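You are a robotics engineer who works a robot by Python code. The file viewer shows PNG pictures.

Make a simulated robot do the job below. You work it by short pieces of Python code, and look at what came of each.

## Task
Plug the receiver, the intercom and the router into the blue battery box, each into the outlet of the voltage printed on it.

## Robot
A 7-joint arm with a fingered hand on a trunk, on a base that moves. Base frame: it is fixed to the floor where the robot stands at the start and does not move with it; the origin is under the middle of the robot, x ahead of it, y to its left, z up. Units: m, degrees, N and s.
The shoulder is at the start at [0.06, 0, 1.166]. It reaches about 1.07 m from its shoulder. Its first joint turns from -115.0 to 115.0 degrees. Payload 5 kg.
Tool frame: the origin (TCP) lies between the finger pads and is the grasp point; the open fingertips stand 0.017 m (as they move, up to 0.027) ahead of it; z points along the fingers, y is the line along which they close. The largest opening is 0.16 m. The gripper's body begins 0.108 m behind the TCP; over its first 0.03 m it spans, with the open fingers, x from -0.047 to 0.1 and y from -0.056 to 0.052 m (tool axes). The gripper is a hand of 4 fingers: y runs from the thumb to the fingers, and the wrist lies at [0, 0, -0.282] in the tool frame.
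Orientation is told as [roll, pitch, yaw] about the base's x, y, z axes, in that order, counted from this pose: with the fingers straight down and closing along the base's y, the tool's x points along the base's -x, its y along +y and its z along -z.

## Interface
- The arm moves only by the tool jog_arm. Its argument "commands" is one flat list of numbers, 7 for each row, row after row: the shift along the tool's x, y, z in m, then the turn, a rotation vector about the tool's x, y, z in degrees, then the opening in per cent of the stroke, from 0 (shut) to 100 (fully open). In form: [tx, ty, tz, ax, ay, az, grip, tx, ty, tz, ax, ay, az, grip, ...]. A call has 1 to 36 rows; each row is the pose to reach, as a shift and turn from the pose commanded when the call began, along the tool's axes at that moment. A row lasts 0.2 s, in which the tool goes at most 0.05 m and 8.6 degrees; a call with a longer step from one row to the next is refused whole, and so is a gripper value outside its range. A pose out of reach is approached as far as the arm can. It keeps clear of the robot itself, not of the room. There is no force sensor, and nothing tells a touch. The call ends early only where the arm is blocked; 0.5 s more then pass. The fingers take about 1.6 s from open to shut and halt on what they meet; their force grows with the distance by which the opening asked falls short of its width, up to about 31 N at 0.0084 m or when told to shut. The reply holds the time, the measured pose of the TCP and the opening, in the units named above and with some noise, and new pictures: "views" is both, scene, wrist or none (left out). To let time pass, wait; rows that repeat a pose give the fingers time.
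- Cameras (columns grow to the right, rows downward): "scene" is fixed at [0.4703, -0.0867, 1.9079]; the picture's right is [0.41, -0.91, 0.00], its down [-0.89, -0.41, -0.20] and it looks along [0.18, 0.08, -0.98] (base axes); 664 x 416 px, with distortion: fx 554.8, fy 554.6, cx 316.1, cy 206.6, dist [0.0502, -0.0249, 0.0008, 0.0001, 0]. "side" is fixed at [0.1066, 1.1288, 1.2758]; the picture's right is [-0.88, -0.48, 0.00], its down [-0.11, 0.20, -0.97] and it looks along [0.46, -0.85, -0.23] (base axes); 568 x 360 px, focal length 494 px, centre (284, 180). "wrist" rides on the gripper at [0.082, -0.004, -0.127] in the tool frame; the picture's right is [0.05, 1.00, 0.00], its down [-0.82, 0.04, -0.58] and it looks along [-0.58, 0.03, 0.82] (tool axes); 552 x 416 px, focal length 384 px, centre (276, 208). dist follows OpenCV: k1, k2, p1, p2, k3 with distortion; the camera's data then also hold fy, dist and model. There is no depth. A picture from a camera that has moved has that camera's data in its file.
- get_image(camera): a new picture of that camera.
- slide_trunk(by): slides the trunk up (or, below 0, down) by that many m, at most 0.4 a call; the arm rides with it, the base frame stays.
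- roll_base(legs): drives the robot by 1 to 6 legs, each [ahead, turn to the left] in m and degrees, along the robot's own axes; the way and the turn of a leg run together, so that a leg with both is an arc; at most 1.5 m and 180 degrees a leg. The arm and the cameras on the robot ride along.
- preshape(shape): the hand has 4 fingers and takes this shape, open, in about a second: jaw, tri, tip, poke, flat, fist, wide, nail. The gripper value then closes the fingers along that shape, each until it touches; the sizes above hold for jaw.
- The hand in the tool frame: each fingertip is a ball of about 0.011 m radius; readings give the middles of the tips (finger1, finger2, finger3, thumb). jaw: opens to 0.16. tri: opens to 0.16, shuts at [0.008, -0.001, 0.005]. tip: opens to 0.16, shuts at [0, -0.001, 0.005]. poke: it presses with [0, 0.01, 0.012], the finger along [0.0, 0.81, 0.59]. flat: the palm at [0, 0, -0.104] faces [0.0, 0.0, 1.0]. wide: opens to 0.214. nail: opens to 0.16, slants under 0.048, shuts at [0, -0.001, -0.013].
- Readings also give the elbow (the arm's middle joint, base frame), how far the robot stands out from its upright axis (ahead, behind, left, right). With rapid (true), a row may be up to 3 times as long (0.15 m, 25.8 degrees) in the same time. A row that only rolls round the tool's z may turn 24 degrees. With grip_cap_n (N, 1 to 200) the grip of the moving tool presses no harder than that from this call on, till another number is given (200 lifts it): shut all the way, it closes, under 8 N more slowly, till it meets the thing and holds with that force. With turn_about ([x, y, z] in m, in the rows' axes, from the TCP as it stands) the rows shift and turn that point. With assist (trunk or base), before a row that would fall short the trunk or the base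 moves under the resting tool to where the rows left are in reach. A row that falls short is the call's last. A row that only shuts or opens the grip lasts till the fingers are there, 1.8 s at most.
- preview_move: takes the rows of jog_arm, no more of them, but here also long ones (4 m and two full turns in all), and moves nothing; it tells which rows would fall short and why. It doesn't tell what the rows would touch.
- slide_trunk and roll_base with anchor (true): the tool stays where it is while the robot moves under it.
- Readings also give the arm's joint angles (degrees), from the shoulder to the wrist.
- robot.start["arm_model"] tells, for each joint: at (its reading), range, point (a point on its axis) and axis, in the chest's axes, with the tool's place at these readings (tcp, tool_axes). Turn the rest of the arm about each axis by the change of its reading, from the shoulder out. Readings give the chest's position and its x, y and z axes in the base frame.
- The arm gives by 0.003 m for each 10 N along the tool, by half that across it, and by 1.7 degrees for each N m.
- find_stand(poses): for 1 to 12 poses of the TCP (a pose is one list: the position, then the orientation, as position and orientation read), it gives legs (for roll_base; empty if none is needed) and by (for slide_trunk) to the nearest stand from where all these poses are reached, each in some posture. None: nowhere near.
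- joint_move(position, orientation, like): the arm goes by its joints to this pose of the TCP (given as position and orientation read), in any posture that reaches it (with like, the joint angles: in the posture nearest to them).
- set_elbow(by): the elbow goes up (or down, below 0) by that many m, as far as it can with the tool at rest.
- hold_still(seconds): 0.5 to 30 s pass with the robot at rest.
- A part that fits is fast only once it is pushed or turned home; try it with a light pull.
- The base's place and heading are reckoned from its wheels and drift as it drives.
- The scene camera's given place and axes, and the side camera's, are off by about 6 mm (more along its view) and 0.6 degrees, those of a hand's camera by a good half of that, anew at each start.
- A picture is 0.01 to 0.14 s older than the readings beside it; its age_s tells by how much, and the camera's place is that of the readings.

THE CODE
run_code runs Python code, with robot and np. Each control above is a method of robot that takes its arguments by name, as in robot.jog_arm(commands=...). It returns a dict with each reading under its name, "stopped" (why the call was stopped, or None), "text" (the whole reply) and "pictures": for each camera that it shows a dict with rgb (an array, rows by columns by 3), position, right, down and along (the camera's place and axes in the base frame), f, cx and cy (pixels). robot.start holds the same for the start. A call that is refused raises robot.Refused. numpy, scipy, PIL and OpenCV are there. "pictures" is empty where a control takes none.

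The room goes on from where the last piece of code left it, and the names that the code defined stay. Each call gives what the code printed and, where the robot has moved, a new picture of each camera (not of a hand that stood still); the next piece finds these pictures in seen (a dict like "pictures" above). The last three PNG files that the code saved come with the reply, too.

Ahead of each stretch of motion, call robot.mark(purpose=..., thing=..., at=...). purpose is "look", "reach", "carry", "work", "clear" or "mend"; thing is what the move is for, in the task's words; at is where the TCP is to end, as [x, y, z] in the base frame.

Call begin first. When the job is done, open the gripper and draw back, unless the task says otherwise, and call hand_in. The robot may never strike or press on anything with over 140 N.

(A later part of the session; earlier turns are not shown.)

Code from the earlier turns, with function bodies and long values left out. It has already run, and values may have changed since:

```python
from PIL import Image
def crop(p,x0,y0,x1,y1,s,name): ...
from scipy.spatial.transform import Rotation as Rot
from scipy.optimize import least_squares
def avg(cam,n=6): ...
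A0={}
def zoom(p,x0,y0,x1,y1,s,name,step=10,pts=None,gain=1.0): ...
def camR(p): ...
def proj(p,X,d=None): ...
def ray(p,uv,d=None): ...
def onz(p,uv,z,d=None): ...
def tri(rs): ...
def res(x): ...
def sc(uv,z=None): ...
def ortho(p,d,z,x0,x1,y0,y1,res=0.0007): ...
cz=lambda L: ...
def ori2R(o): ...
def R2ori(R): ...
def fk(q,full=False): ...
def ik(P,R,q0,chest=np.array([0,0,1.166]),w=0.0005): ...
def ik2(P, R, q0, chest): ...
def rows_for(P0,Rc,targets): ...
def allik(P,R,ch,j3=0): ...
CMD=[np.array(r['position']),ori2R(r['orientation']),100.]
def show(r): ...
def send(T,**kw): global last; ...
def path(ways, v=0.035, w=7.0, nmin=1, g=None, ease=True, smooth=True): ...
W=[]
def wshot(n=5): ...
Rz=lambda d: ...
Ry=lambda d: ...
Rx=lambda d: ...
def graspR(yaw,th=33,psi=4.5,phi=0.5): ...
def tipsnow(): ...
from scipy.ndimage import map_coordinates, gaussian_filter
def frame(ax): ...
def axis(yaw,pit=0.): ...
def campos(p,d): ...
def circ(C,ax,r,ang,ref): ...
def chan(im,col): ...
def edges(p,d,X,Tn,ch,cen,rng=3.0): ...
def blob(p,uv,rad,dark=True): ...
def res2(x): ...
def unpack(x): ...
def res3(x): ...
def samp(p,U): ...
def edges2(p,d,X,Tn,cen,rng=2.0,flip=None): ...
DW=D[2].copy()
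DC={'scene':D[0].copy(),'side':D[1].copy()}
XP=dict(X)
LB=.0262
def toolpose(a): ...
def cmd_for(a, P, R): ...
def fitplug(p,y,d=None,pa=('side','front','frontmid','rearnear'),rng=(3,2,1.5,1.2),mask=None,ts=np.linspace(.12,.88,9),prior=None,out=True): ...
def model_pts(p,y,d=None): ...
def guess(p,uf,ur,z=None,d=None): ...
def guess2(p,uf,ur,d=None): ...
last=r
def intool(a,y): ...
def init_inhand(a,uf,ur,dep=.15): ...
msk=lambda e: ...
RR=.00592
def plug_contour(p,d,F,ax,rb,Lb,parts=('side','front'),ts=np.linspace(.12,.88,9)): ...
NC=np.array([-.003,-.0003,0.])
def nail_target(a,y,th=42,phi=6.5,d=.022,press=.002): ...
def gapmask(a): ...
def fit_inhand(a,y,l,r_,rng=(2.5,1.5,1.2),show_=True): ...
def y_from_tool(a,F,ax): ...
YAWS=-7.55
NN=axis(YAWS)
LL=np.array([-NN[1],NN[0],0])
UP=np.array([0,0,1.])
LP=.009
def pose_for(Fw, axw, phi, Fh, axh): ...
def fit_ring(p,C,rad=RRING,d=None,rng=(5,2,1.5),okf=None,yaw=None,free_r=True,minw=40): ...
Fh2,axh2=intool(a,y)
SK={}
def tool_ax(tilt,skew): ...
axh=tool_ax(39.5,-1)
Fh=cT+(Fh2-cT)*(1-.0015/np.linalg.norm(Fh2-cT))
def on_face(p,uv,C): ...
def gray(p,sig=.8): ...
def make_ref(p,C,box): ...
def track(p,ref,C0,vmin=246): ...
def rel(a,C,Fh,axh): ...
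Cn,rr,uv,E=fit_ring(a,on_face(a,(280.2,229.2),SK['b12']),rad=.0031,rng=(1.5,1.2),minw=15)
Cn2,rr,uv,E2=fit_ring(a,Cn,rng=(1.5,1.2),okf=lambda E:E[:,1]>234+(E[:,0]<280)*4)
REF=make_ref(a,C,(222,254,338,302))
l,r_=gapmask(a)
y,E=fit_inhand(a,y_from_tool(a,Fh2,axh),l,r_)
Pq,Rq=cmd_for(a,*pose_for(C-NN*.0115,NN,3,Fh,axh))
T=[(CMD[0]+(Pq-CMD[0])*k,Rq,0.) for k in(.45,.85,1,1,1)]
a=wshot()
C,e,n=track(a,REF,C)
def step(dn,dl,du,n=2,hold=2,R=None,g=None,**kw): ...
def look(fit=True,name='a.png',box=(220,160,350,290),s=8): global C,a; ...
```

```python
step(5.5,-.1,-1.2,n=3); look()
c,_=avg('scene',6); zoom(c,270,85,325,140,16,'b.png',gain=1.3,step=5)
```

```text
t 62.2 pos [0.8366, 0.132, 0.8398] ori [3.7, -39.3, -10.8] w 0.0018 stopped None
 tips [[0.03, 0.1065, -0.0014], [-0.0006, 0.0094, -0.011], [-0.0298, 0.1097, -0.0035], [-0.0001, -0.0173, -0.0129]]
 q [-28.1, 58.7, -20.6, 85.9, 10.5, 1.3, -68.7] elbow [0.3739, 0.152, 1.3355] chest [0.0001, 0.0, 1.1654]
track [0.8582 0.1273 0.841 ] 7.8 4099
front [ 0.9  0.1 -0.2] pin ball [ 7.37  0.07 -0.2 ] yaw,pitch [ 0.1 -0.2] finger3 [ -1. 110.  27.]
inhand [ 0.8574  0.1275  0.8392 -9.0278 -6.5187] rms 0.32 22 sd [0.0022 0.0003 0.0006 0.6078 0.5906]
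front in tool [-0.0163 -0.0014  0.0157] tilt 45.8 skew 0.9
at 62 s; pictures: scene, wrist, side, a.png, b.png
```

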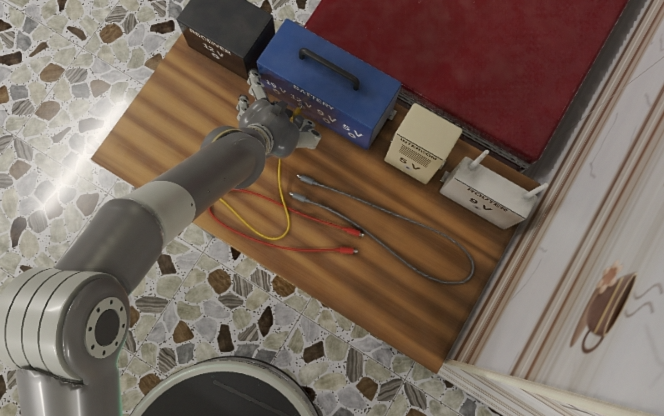

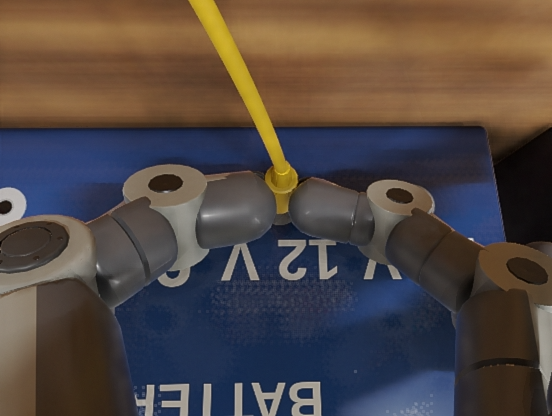

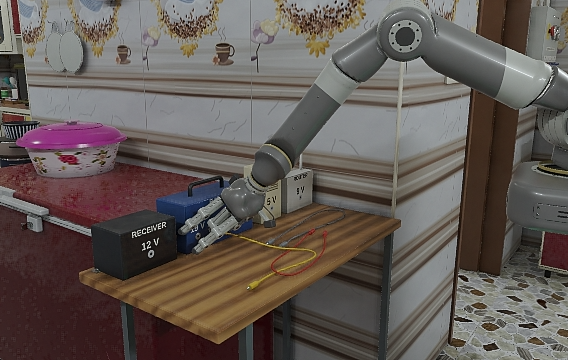

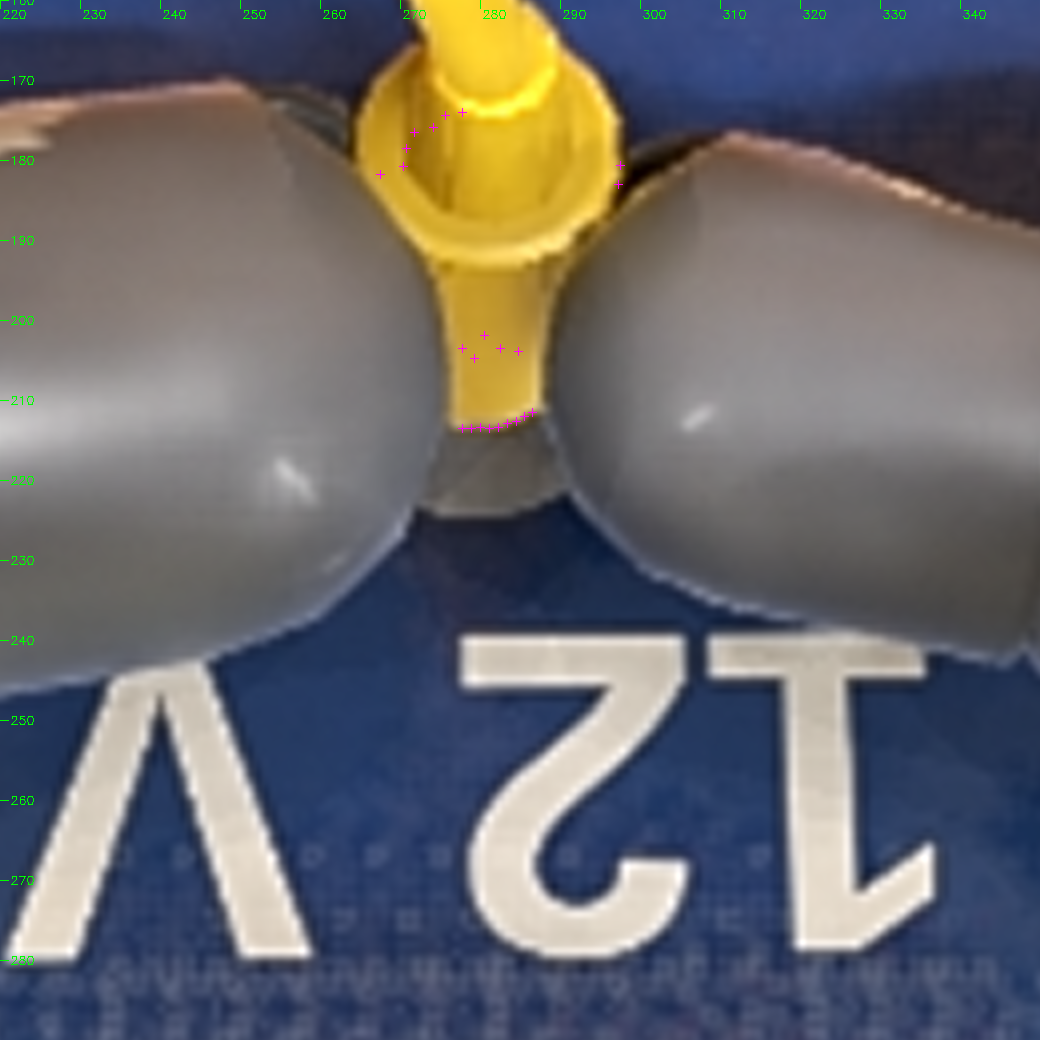

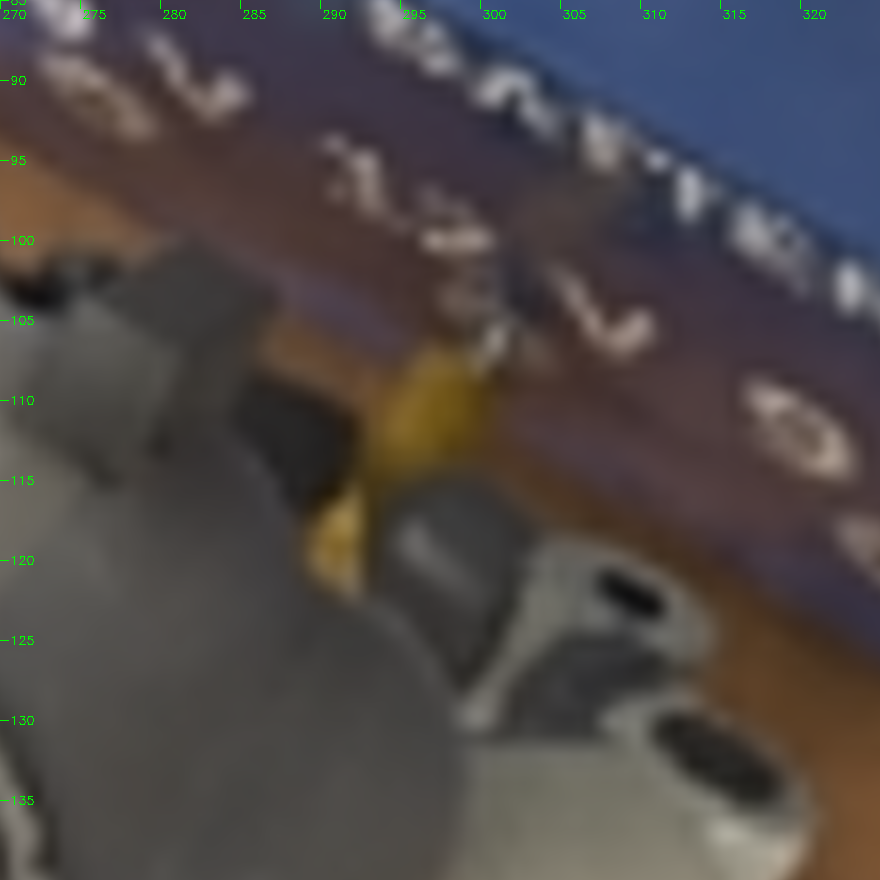

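```python
def fit_inhand(a,y,l,r_,rng=(2.5,1.5,1.2),occ_rear=True):
    cl=np.array([l-35.,207.5]); cr=np.array([r_+29.3,208.5])
    ok=lambda U:(np.linalg.norm(U-cl,axis=1)>36.3)&(np.linalg.norm(U-cr,axis=1)>30.6)
    AF=np.arange(-60,61,5.); AR=np.r_[np.arange(-140,141,8.)]
    def con(y):
        F,ax=y[:3],axis(*y[3:]); v=campos(a,DW)-F; X=[];Tn=[]
        for C_,r,an in((F,RR,AF),(F-ax*LB,RR,AR)):
            an=np.radians(an); x=circ(C_,ax,r,an,v); X.append(x); Tn.append(circ(C_,ax,r,an+.01,v)-x)
        return np.vstack(X),np.vstack(Tn)
    y=np.array(y,float)
    for rg in rng:
        X,Tn=con(y); E,n,w=edges2(a,DW,X,Tn,y[:3]-axis(*y[3:])*LB*.8,rg); ww=np.clip(w/15,0,1)*ok(proj(a,X,DW))*ok(E)
        q=least_squares(lambda y:((proj(a,con(y)[0],DW)-E)*n).sum(1)/.3*ww,y,x_scale=[.001]*3+[1,1],loss='soft_l1'); y=q.x
    print('inhand rms',round(np.sqrt((q.fun**2).sum()/(ww>0).sum())*.3,2),(ww>0).sum(),'sd',np.sqrt(np.diag(np.linalg.pinv(q.jac.T@q.jac))))
    return y,E[ww>0]
def relsock(y,C):
    B=np.c_[NN,LL,UP]; F,ax=y[:3],axis(*y[3:])
    print('plug front',((F-C)@B*1e3).round(1),'pin ball',((F+ax*(LP-.0025)-C)@B*1e3).round(1),'rear',((F-ax*LB-C)@B*1e3).round(1),'yaw,pitch',round(y[3]-YAWS,1),round(y[4],1))
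l,r_=gapmask(a); print(l,r_)
y,E=fit_inhand(a,init_inhand(a,(279.5,199.5),(281,177),.137),l,r_,rng=(1.5,1.2)); intool(a,y); relsock(y,C)
zoom(a,250,150,315,235,12,'a.png',pts=E,gain=1.3,step=5)
c0=A0['scene']; pp=np.array([y[:3]-C+XP['b12']+axis(*y[3:])*k for k in(.009,0,-LB)])
o1=zoom(c0,280,90,320,130,18,'b.png',gain=1.5,step=5,pts=proj(c0,XP['b12'],DC['scene'])); o2=zoom(c,280,90,320,130,18,'b.png',gain=1.9,step=5,pts=proj(c,pp,DC['scene'])); Image.fromarray(np.hstack([o1,o2])).save('b.png')
```

```text
276 288
inhand rms 0.19 37 sd [0.0005 0.0002 0.0002 0.5444 0.1975]
front in tool [-0.0131 -0.0018  0.0109] tilt 37.7 skew -0.7
plug front [-6.4 -0.3 -0.2] pin ball [ 0.1 -0.4  0. ] rear [-32.6  -0.2  -0.9] yaw,pitch -0.3 1.6
at 62 s; pictures: a.png, b.png
```

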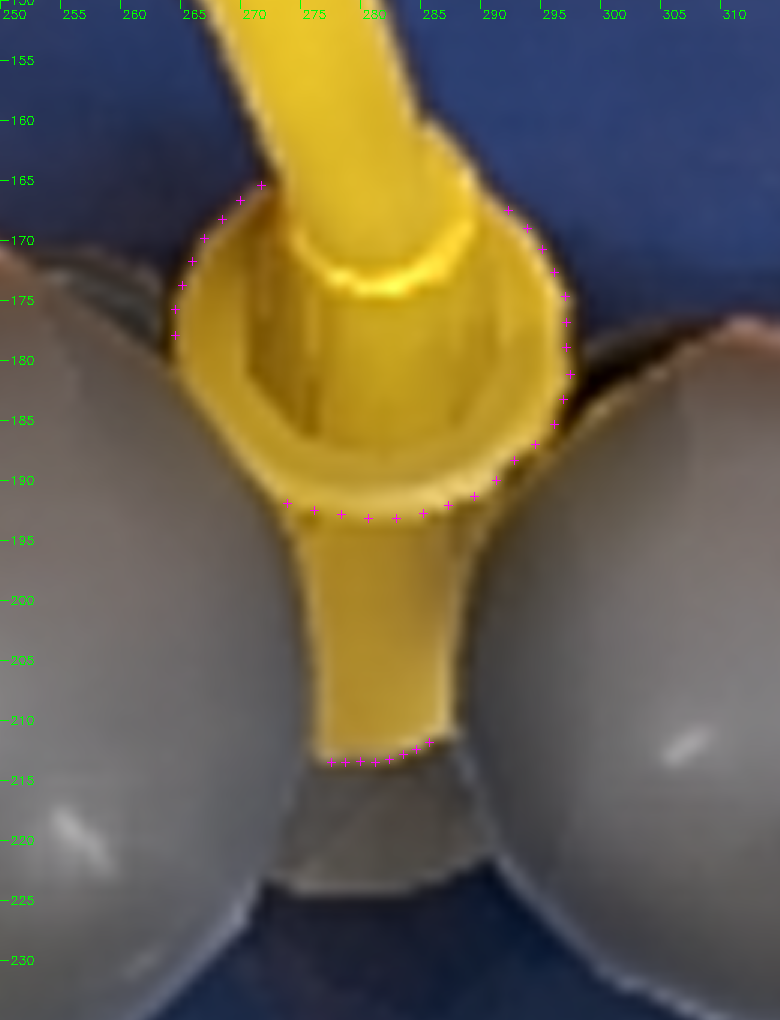

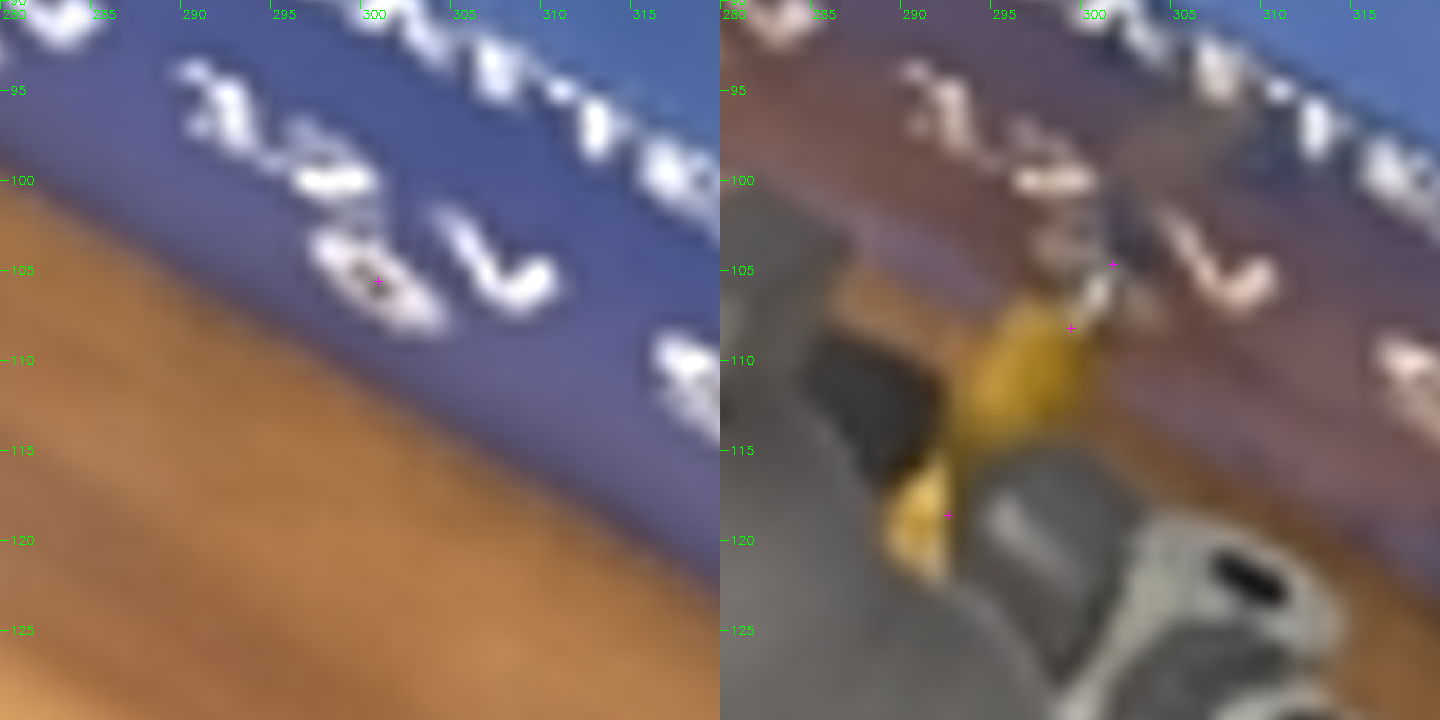

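```python
Fh,axh=intool(a,y)
def look(name='a.png',box=(220,140,350,280),s=8,init=None):
    global C,a,y,Fh,axh
    a=wshot(); C,e,n=track(a,REF,C); print('track',C,round(e,1),n); rel(a,C,Fh,axh)
    l,r_=gapmask(a); y,E=fit_inhand(a,y_from_tool(a,Fh,axh) if init is None else init_inhand(a,*init),l,r_); Fh,axh=intool(a,y); relsock(y,C)
    zoom(a,*box,s,name,gain=1.4,pts=np.vstack([E,proj(a,np.array([C]),DW)]))
step(0,0,0,n=1,hold=3,grip_cap_n=14); look('a.png')
step(3.5,0,0,n=2,hold=2); look('b.png')
c,_=avg('scene',6); zoom(c,280,90,320,130,18,'c.png',gain=1.9,step=5)
```

```text
front in tool [-0.0131 -0.0018  0.0109] tilt 37.7 skew -0.7
t 63.3 pos [0.8348, 0.1329, 0.8419] ori [3.5, -39.3, -10.6] w 0.0016 stopped None
 tips [[0.0295, 0.0958, 0.0038], [-0.0006, 0.0094, -0.011], [-0.0297, 0.1077, -0.0019], [-0.0001, -0.0173, -0.0129]]
 q [-28.2, 58.7, -20.6, 85.9, 10.4, 1.3, -68.8] elbow [0.3739, 0.152, 1.3355] chest [0.0001, 0.0001, 1.1654]
track [0.8579 0.1273 0.8414] 8.4 3944
front [-6.6  0.5  0.6] pin ball [-0.12  0.54  0.8 ] yaw,pitch [-0.1  1.7] finger3 [ -0. 109.  26.]
inhand rms 0.18 37 sd [0.0005 0.0002 0.0002 0.5584 0.2127]
front in tool [-0.0129 -0.0019  0.0117] tilt 39.2 skew 0.1
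plug front [-6.2  0.4 -0.2] pin ball [ 0.3  0.3 -0.2] rear [-32.4   0.8  -0.3] yaw,pitch -0.8 0.2
t 64.2 pos [0.8362, 0.1333, 0.8423] ori [3.9, -39.3, -10.6] w 0.0016 stopped None
 tips [[0.0295, 0.0958, 0.0038], [-0.0006, 0.0094, -0.011], [-0.0297, 0.1077, -0.0019], [-0.0001, -0.0173, -0.0129]]
 q [-27.6, 58.8, -19.9, 85.7, 10.2, 1.0, -69.0] elbow [0.3768, 0.149, 1.3352] chest [-0.0005, 0.0003, 1.1657]
track [0.8588 0.1266 0.8415] 8.3 4060
front [-5.4  1.1 -1. ] pin ball [ 1.09  1.03 -0.97] yaw,pitch [-0.6  0.3] finger3 [ -0. 109.  26.]
inhand rms 0.2 38 sd [0.0005 0.0002 0.0002 0.4298 0.2316]
front in tool [-0.0129 -0.0025  0.0108] tilt 38.1 skew 1.4
plug front [-5.9  0.5 -0.3] pin ball [ 0.6  0.2 -0.1] rear [-32.1   1.4  -0.8] yaw,pitch -2.0 1.2
at 64 s; pictures: scene, wrist, side, a.png, b.png, c.png
```

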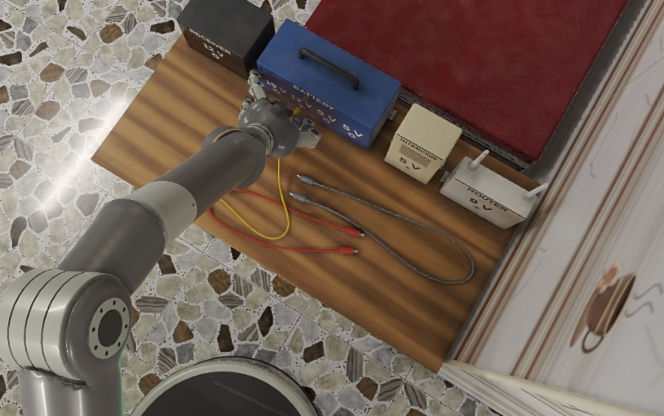

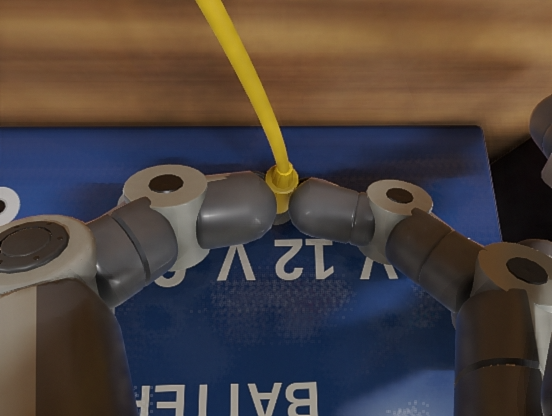

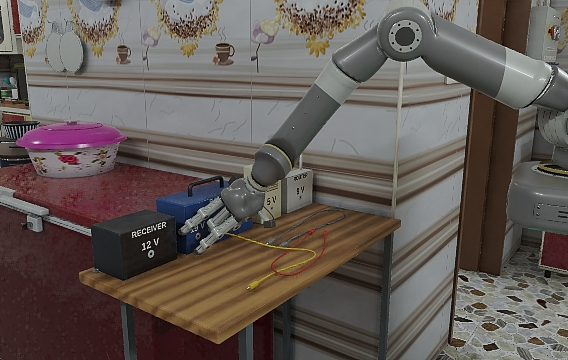

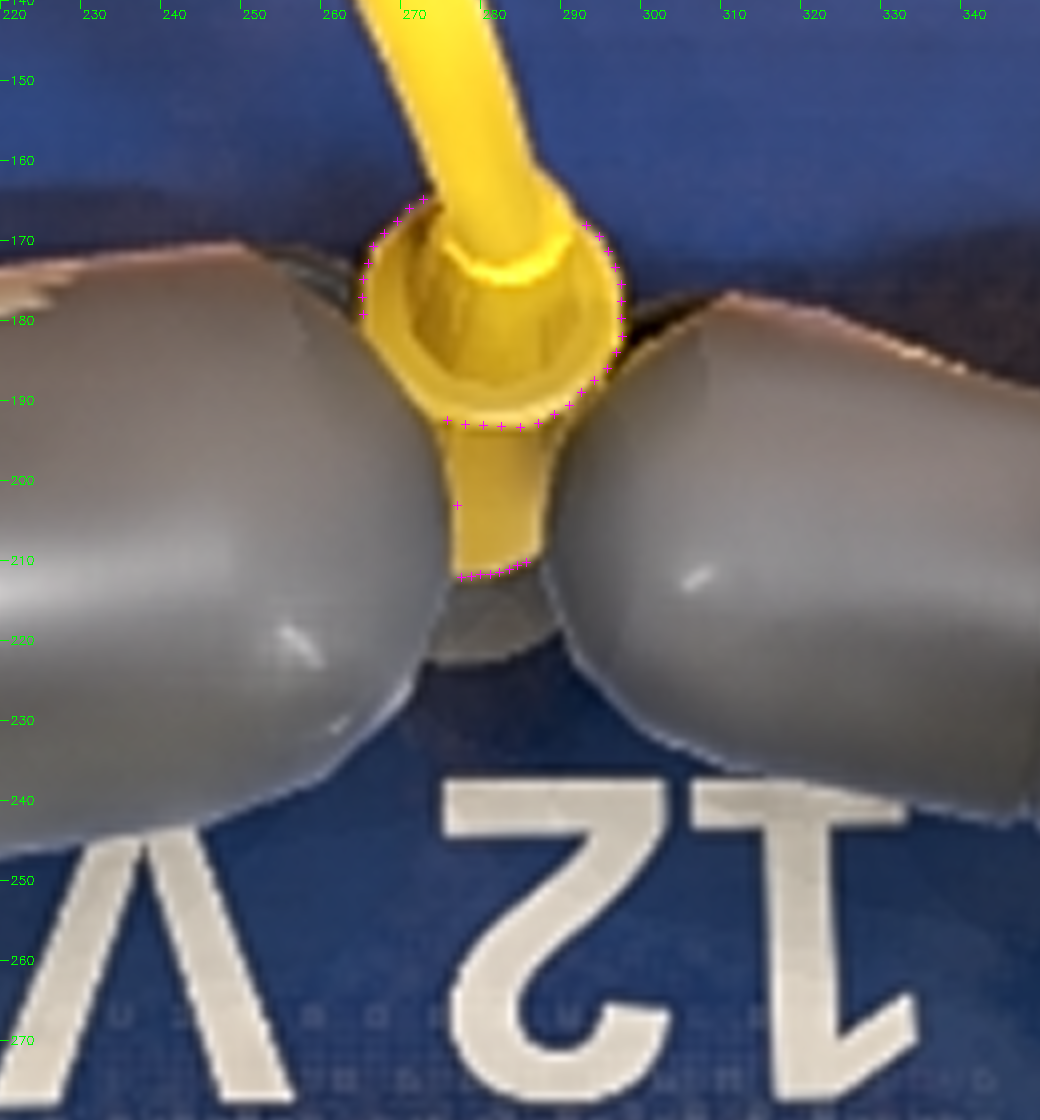

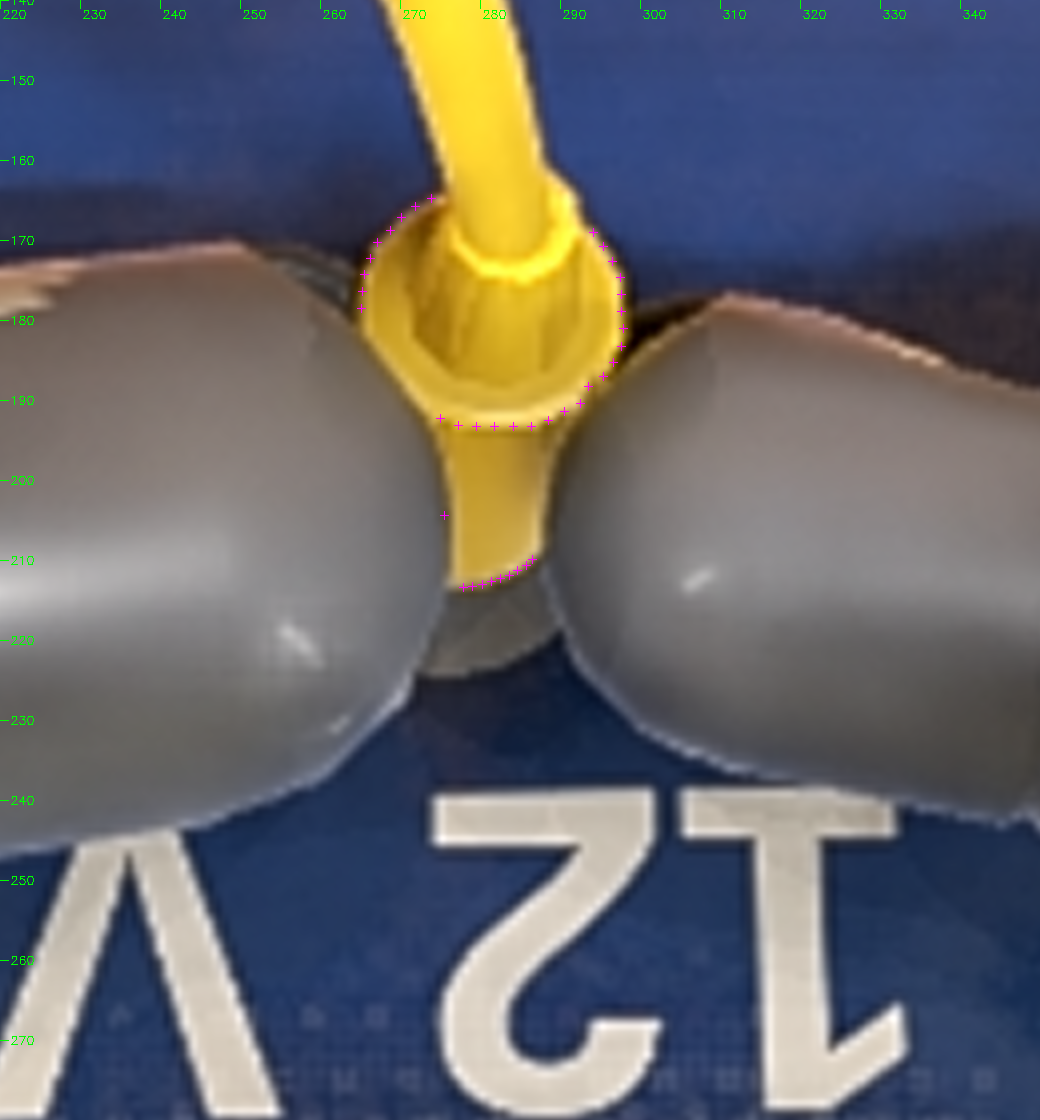

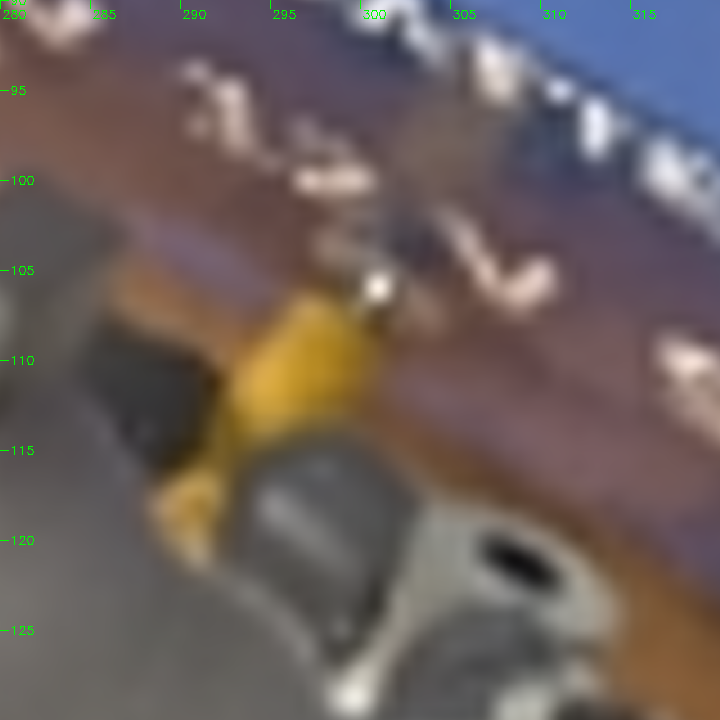

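```python
Pstart=CMD[0].copy()
step(0,-1.0,.5,n=1,hold=1,grip_cap_n=25)
step(3.0,0,0,n=2,hold=2); look('a.png')
c,_=avg('scene',6); zoom(c,280,90,320,130,18,'c.png',gain=1.9,step=5)
print(CMD[0],last['position'])
```

```text
t 64.9 pos [0.8361, 0.133, 0.8426] ori [3.8, -39.3, -10.6] w 0.0008 stopped None
 tips [[0.0295, 0.0958, 0.0038], [-0.0006, 0.0094, -0.011], [-0.0297, 0.1077, -0.0019], [-0.0001, -0.0173, -0.0129]]
 q [-27.7, 58.7, -20.1, 85.7, 10.2, 1.1, -69.0] elbow [0.3768, 0.149, 1.3352] chest [-0.0002, 0.0004, 1.1657]
t 65.8 pos [0.8378, 0.1335, 0.8402] ori [3.7, -39.3, -10.1] w 0.0003 stopped None
 tips [[0.0295, 0.0958, 0.0038], [-0.0006, 0.0094, -0.011], [-0.0297, 0.1077, -0.0019], [-0.0001, -0.0173, -0.0129]]
 q [-27.1, 58.8, -19.5, 85.4, 9.8, 1.2, -69.4] elbow [0.3827, 0.1478, 1.3335] chest [-0.0008, 0.0004, 1.1657]
track [0.8579 0.1264 0.8399] 9.1 3973
front [-4.7  0.2  0. ] pin ball [1.82 0.06 0.16] yaw,pitch [-1.6  1.1] finger3 [  0. 109.  26.]
inhand rms 0.18 35 sd [0.0005 0.0003 0.0002 0.6621 0.2414]
front in tool [-0.0127 -0.0023  0.011 ] tilt 38.6 skew 0.6
plug front [-4.8  0.4 -0.2] pin ball [ 1.7  0.4 -0.2] rear [-31.    0.8  -0.6] yaw,pitch -0.8 0.8
[0.8421 0.1311 0.8393] [0.8378, 0.1335, 0.8402]
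at 66 s; pictures: scene, wrist, side, a.png, c.png
```

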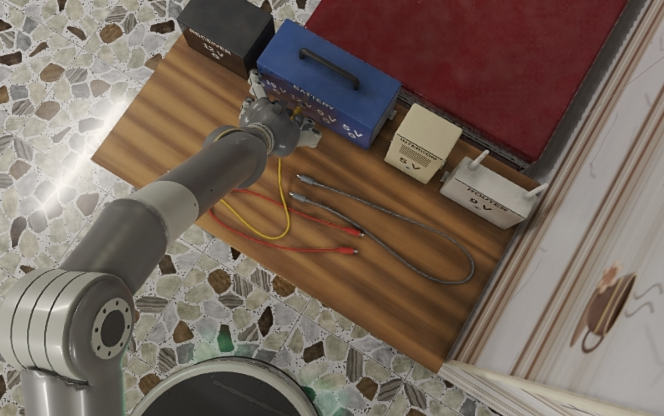

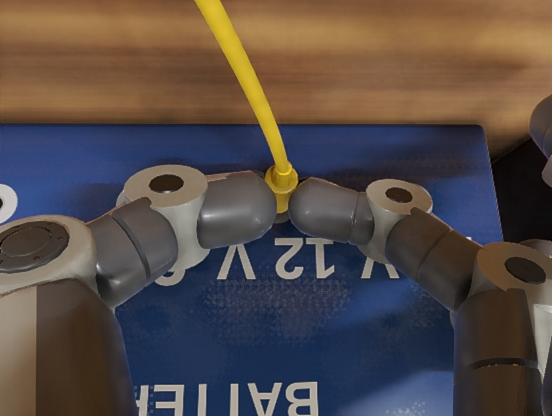

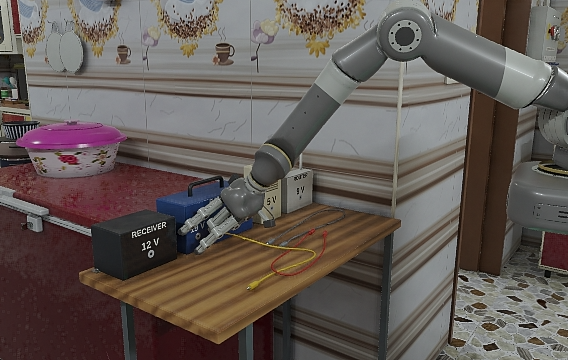

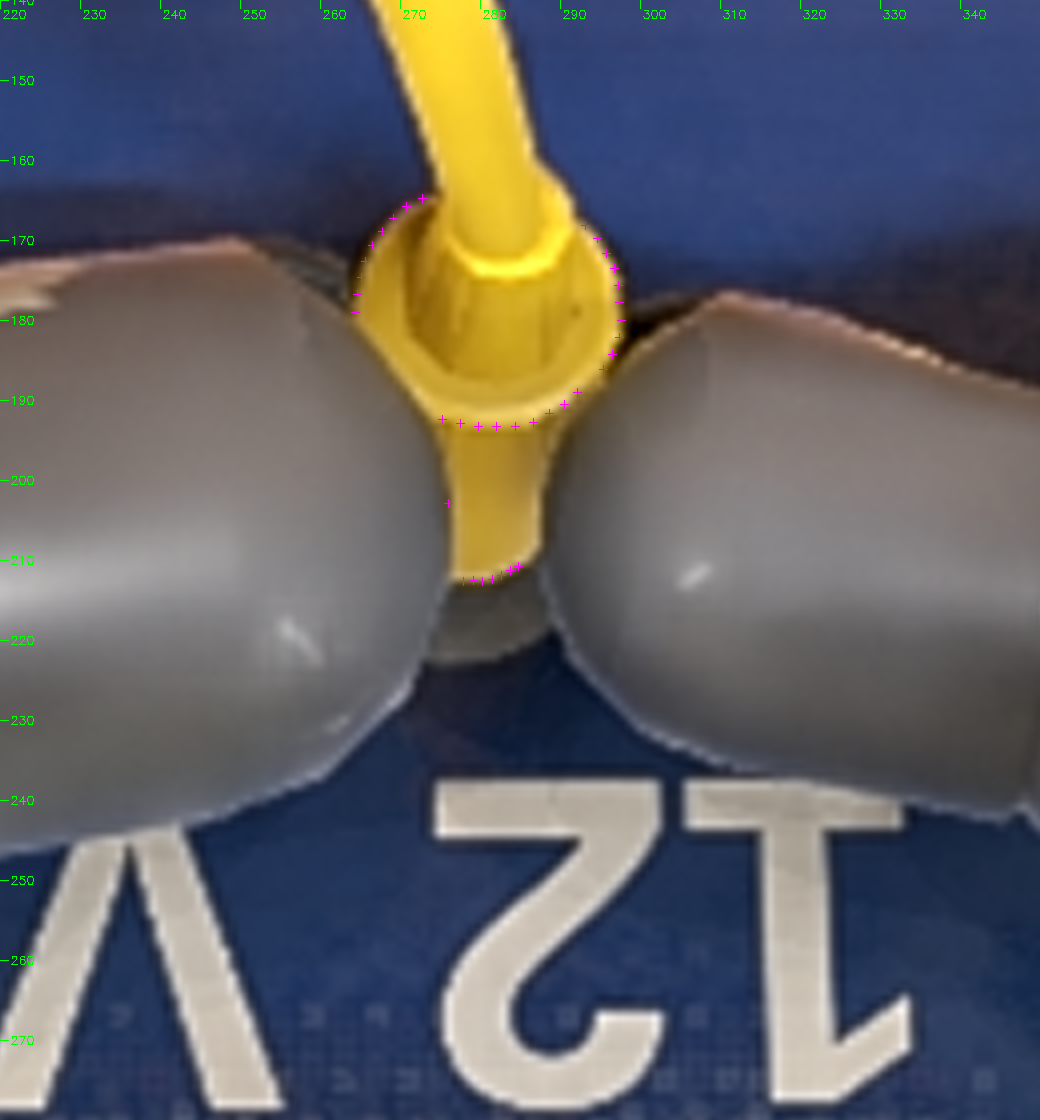

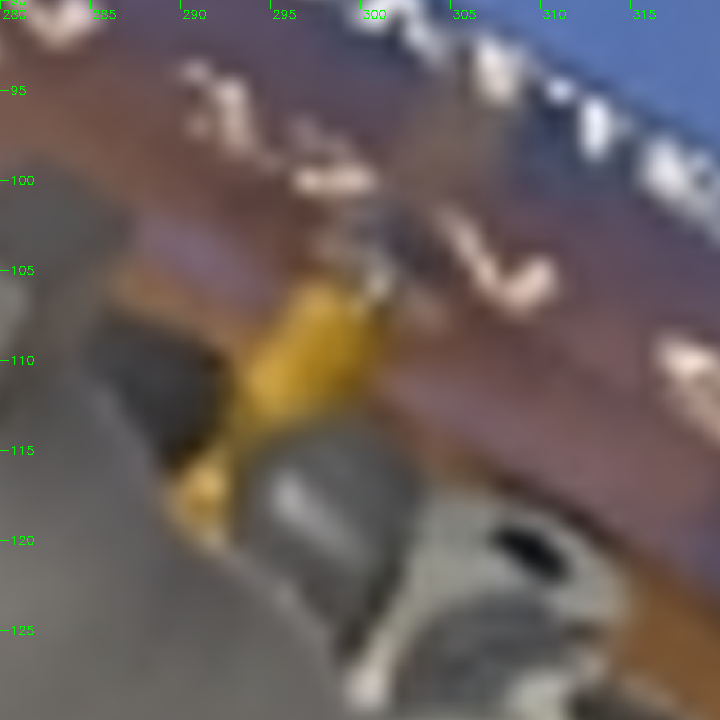

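```python
def pivot(dn,dl=0,du=0,dyaw=0,dpit=0,n=2,hold=2,g=None,about=None,**kw):
    # move the plug's front by (dn,dl,du) mm and turn the hand about it
    Fa=Fh if about is None else about
    F0=CMD[0]+CMD[1]@Fa; g=CMD[2] if g is None else g; T=[]
    for i in range(n):
        k=(i+1)/n; R=Rot.from_rotvec(UP*np.radians(dyaw*k)-LL*np.radians(dpit*k)).as_matrix()@CMD[1]
        T.append((F0+(NN*dn+LL*dl+UP*du)*1e-3*k-R@Fa,R,g))
    return send(T+[T[-1]]*hold,**kw)
pivot(2.5,-.3,0,dyaw=1.4); look('a.png')
c,_=avg('scene',6); zoom(c,280,90,320,130,18,'c.png',gain=1.9,step=5)
print(CMD[0],last['position'],R2ori(CMD[1]))
```

```text
t 66.7 pos [0.8412, 0.1309, 0.8425] ori [3.3, -39.5, -8.1] w 0.0 stopped None
 tips [[0.0295, 0.0958, 0.0038], [-0.0006, 0.0094, -0.011], [-0.0301, 0.1095, -0.0018], [-0.0001, -0.0173, -0.0129]]
 q [-25.2, 58.5, -17.6, 85.1, 8.4, 0.6, -70.9] elbow [0.3818, 0.1392, 1.3371] chest [-0.0006, 0.0006, 1.1656]
track [0.8587 0.1266 0.8415] 11.5 3719
front [-0.7  0.   0.1] pin ball [5.8  0.16 0.26] yaw,pitch [1. 1.] finger3 [  1. 111.  26.]
inhand rms 0.71 27 sd [0.001  0.0005 0.0003 1.0911 0.3463]
front in tool [-0.005  -0.0022  0.0026] tilt 43.0 skew -1.2
plug front [-11.9  -0.2   1.7] pin ball [-5.5  0.2  1.3] rear [-38.1  -1.6   3.3] yaw,pitch 3.0 -3.4
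[0.8445 0.1301 0.8393] [0.8412, 0.1309, 0.8425] [  3.8552 -39.163   -9.5596]
at 67 s; pictures: scene, wrist, side, a.png, c.png
```

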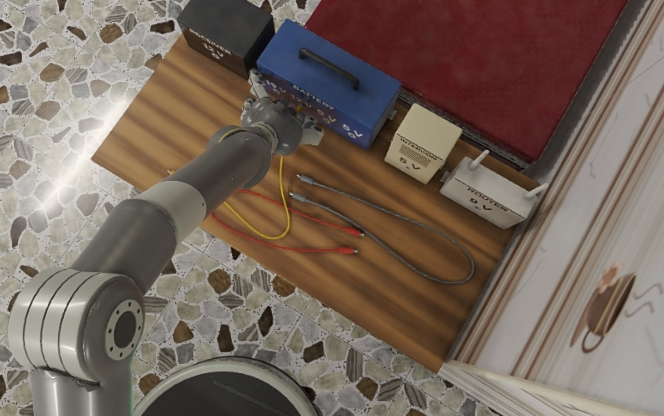

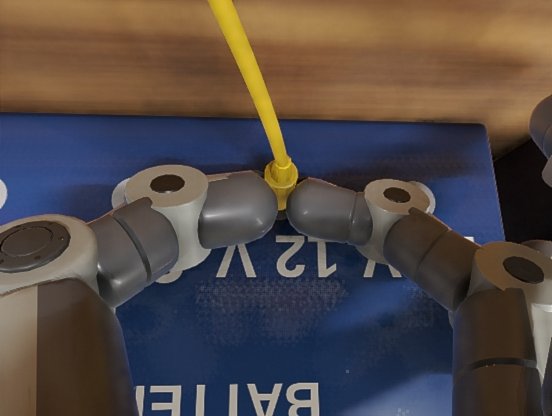

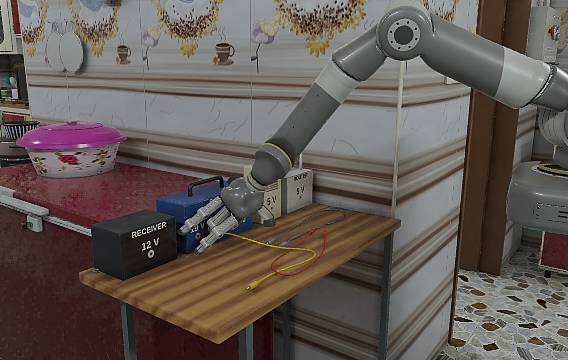

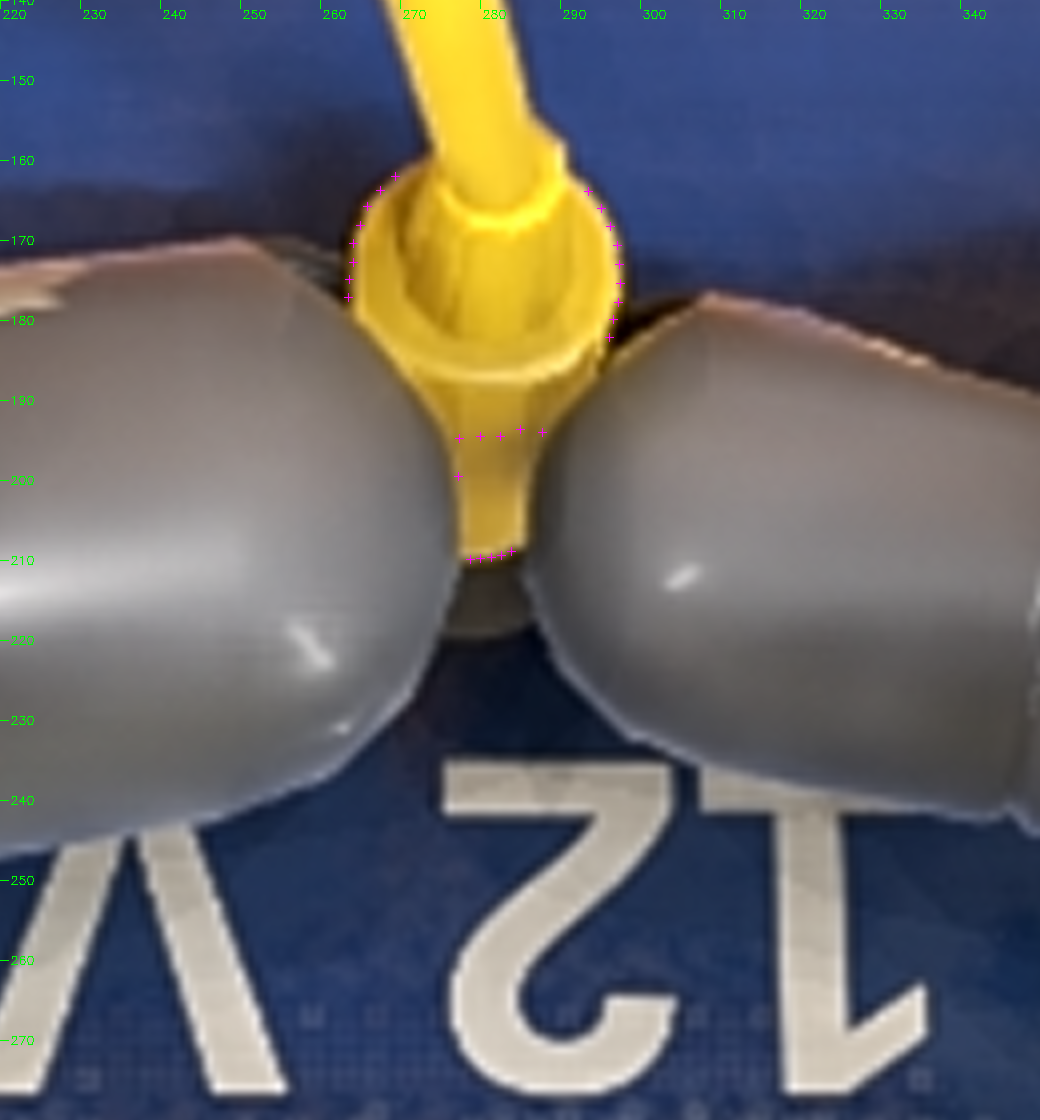

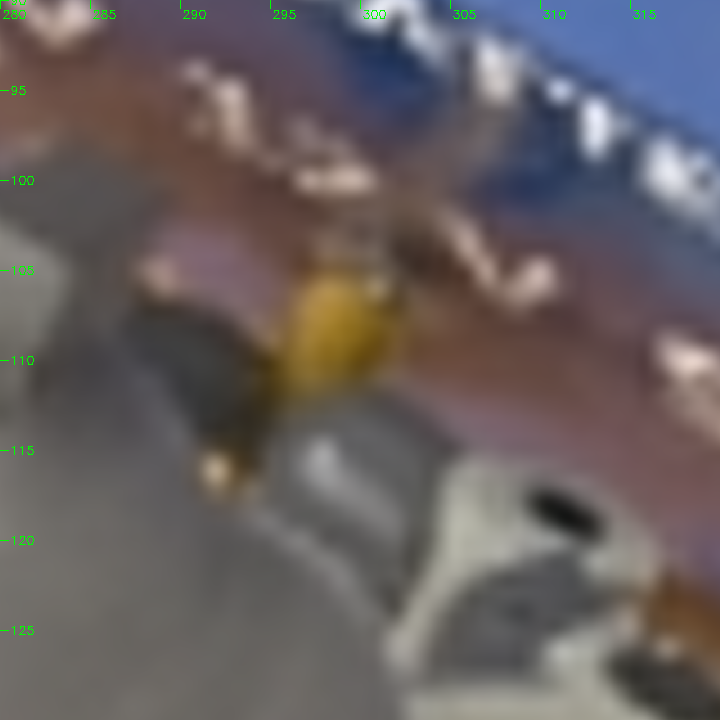

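```python
l,r_=gapmask(a); print(l,r_)
y,E=fit_inhand(a,init_inhand(a,(279.5,196),(280.5,171.5),.135),277,286,rng=(1.5,1.2)); Fh,axh=intool(a,y); relsock(y,C)
zoom(a,250,145,315,235,12,'a.png',pts=E,gain=1.5,step=5)
b,_=avg('side',8); zoom(b,170,200,260,260,14,'b.png',gain=1.6,step=5)
```

```text
277 286
inhand rms 0.39 36 sd [0.0006 0.0005 0.0002 1.1479 0.4966]
front in tool [-0.0107 -0.0025  0.0099] tilt 37.4 skew 0.5
plug front [-2.9 -0.2 -0.3] pin ball [ 3.5 -0.  -0.1] rear [-29.1  -0.7  -1.3] yaw,pitch 1.1 2.2
at 67 s; pictures: a.png, b.png
```

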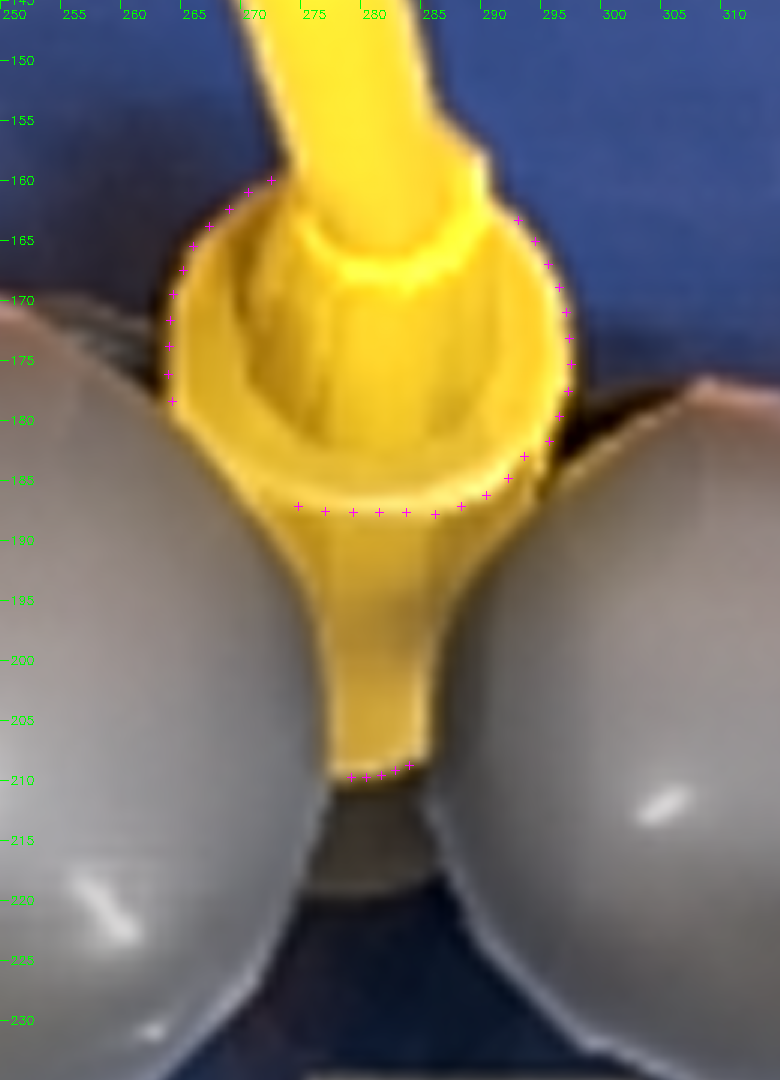

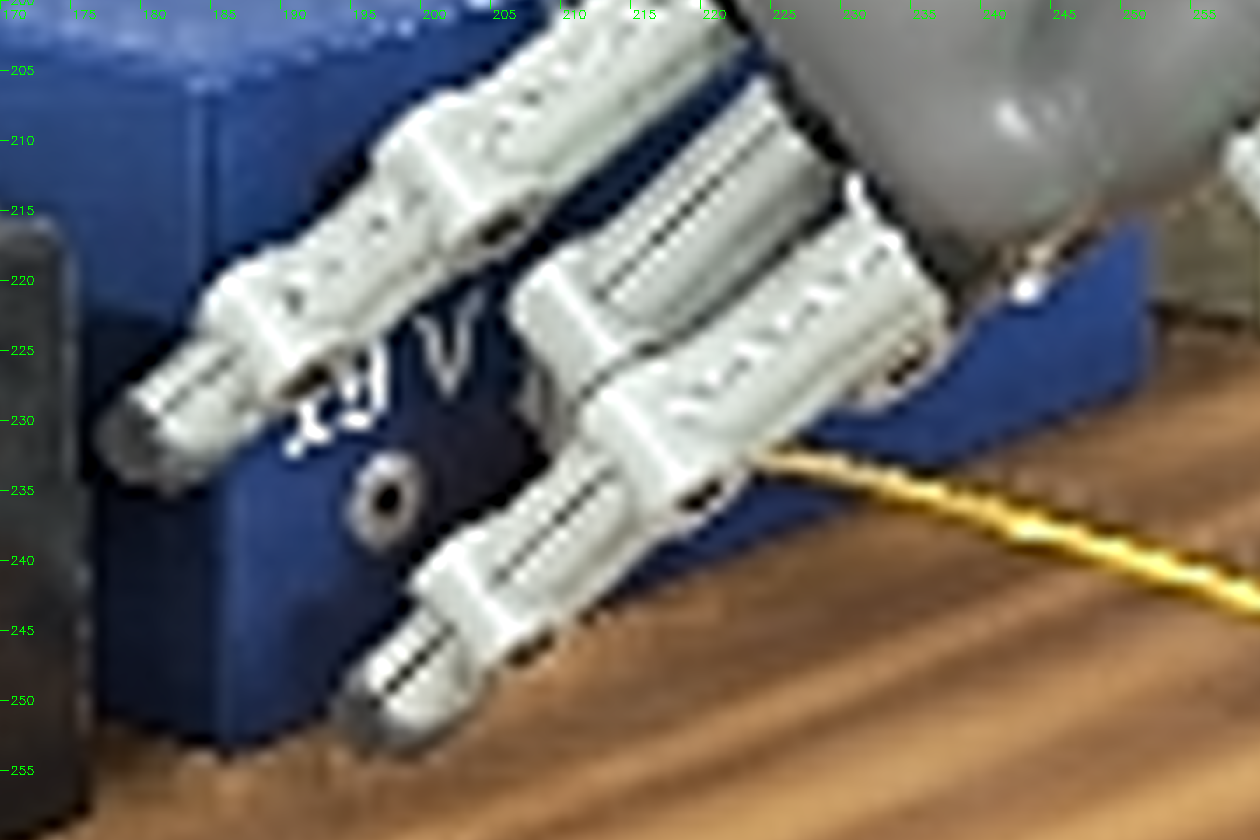

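```python
Pa,Ra=toolpose(a); B=np.c_[NN,LL,UP]
print('nails rel socket',((Pa+Ra@NC-C)@B*1e3).round(1))
P0=CMD[0]-NN*.0035+LL*.001
r=send([(P0,CMD[1],0.),(P0,CMD[1],9.),(P0,CMD[1],9.)])
a=wshot(); C,e,n=track(a,REF,C); Pa,Ra=toolpose(a); print('nails rel socket',((Pa+Ra@NC-C)@B*1e3).round(1))
y,E=fitplug(a,np.r_[C-NN*.003,YAWS,1],pa=('frontmid','rearnear','rearmid','rearfar','side'),ts=np.linspace(.7,.95,4)); relsock(y,C)
zoom(a,235,140,335,250,9,'a.png',pts=E,gain=1.5,step=5)
```

```text
nails rel socket [-15.2   1.6   2.5]
t 68.9 pos [0.8426, 0.1271, 0.8394] ori [3.8, -39.2, -10.0] w 0.0146 stopped None
 tips [[0.0296, 0.1247, -0.0147], [0.0005, 0.0184, -0.0112], [-0.0293, 0.1212, -0.0115], [-0.0003, -0.0198, -0.0139]]
 q [-25.9, 58.7, -18.6, 85.0, 9.1, 1.2, -69.8] elbow [0.3818, 0.1415, 1.3363] chest [-0.0004, -0.0004, 1.1652]
nails rel socket [-14.7  -2.    2.2]
plug [ 0.8553  0.1268  0.8394 -6.5468  2.5667] rms px 0.35 sd [0.0006 0.0001 0.0002 0.3375 0.1976]
plug front [-3.2 -0.2 -0.3] pin ball [ 3.3 -0.  -0. ] rear [-29.4  -0.6  -1.5] yaw,pitch 1.0 2.6
at 69 s; pictures: scene, wrist, side, a.png
```

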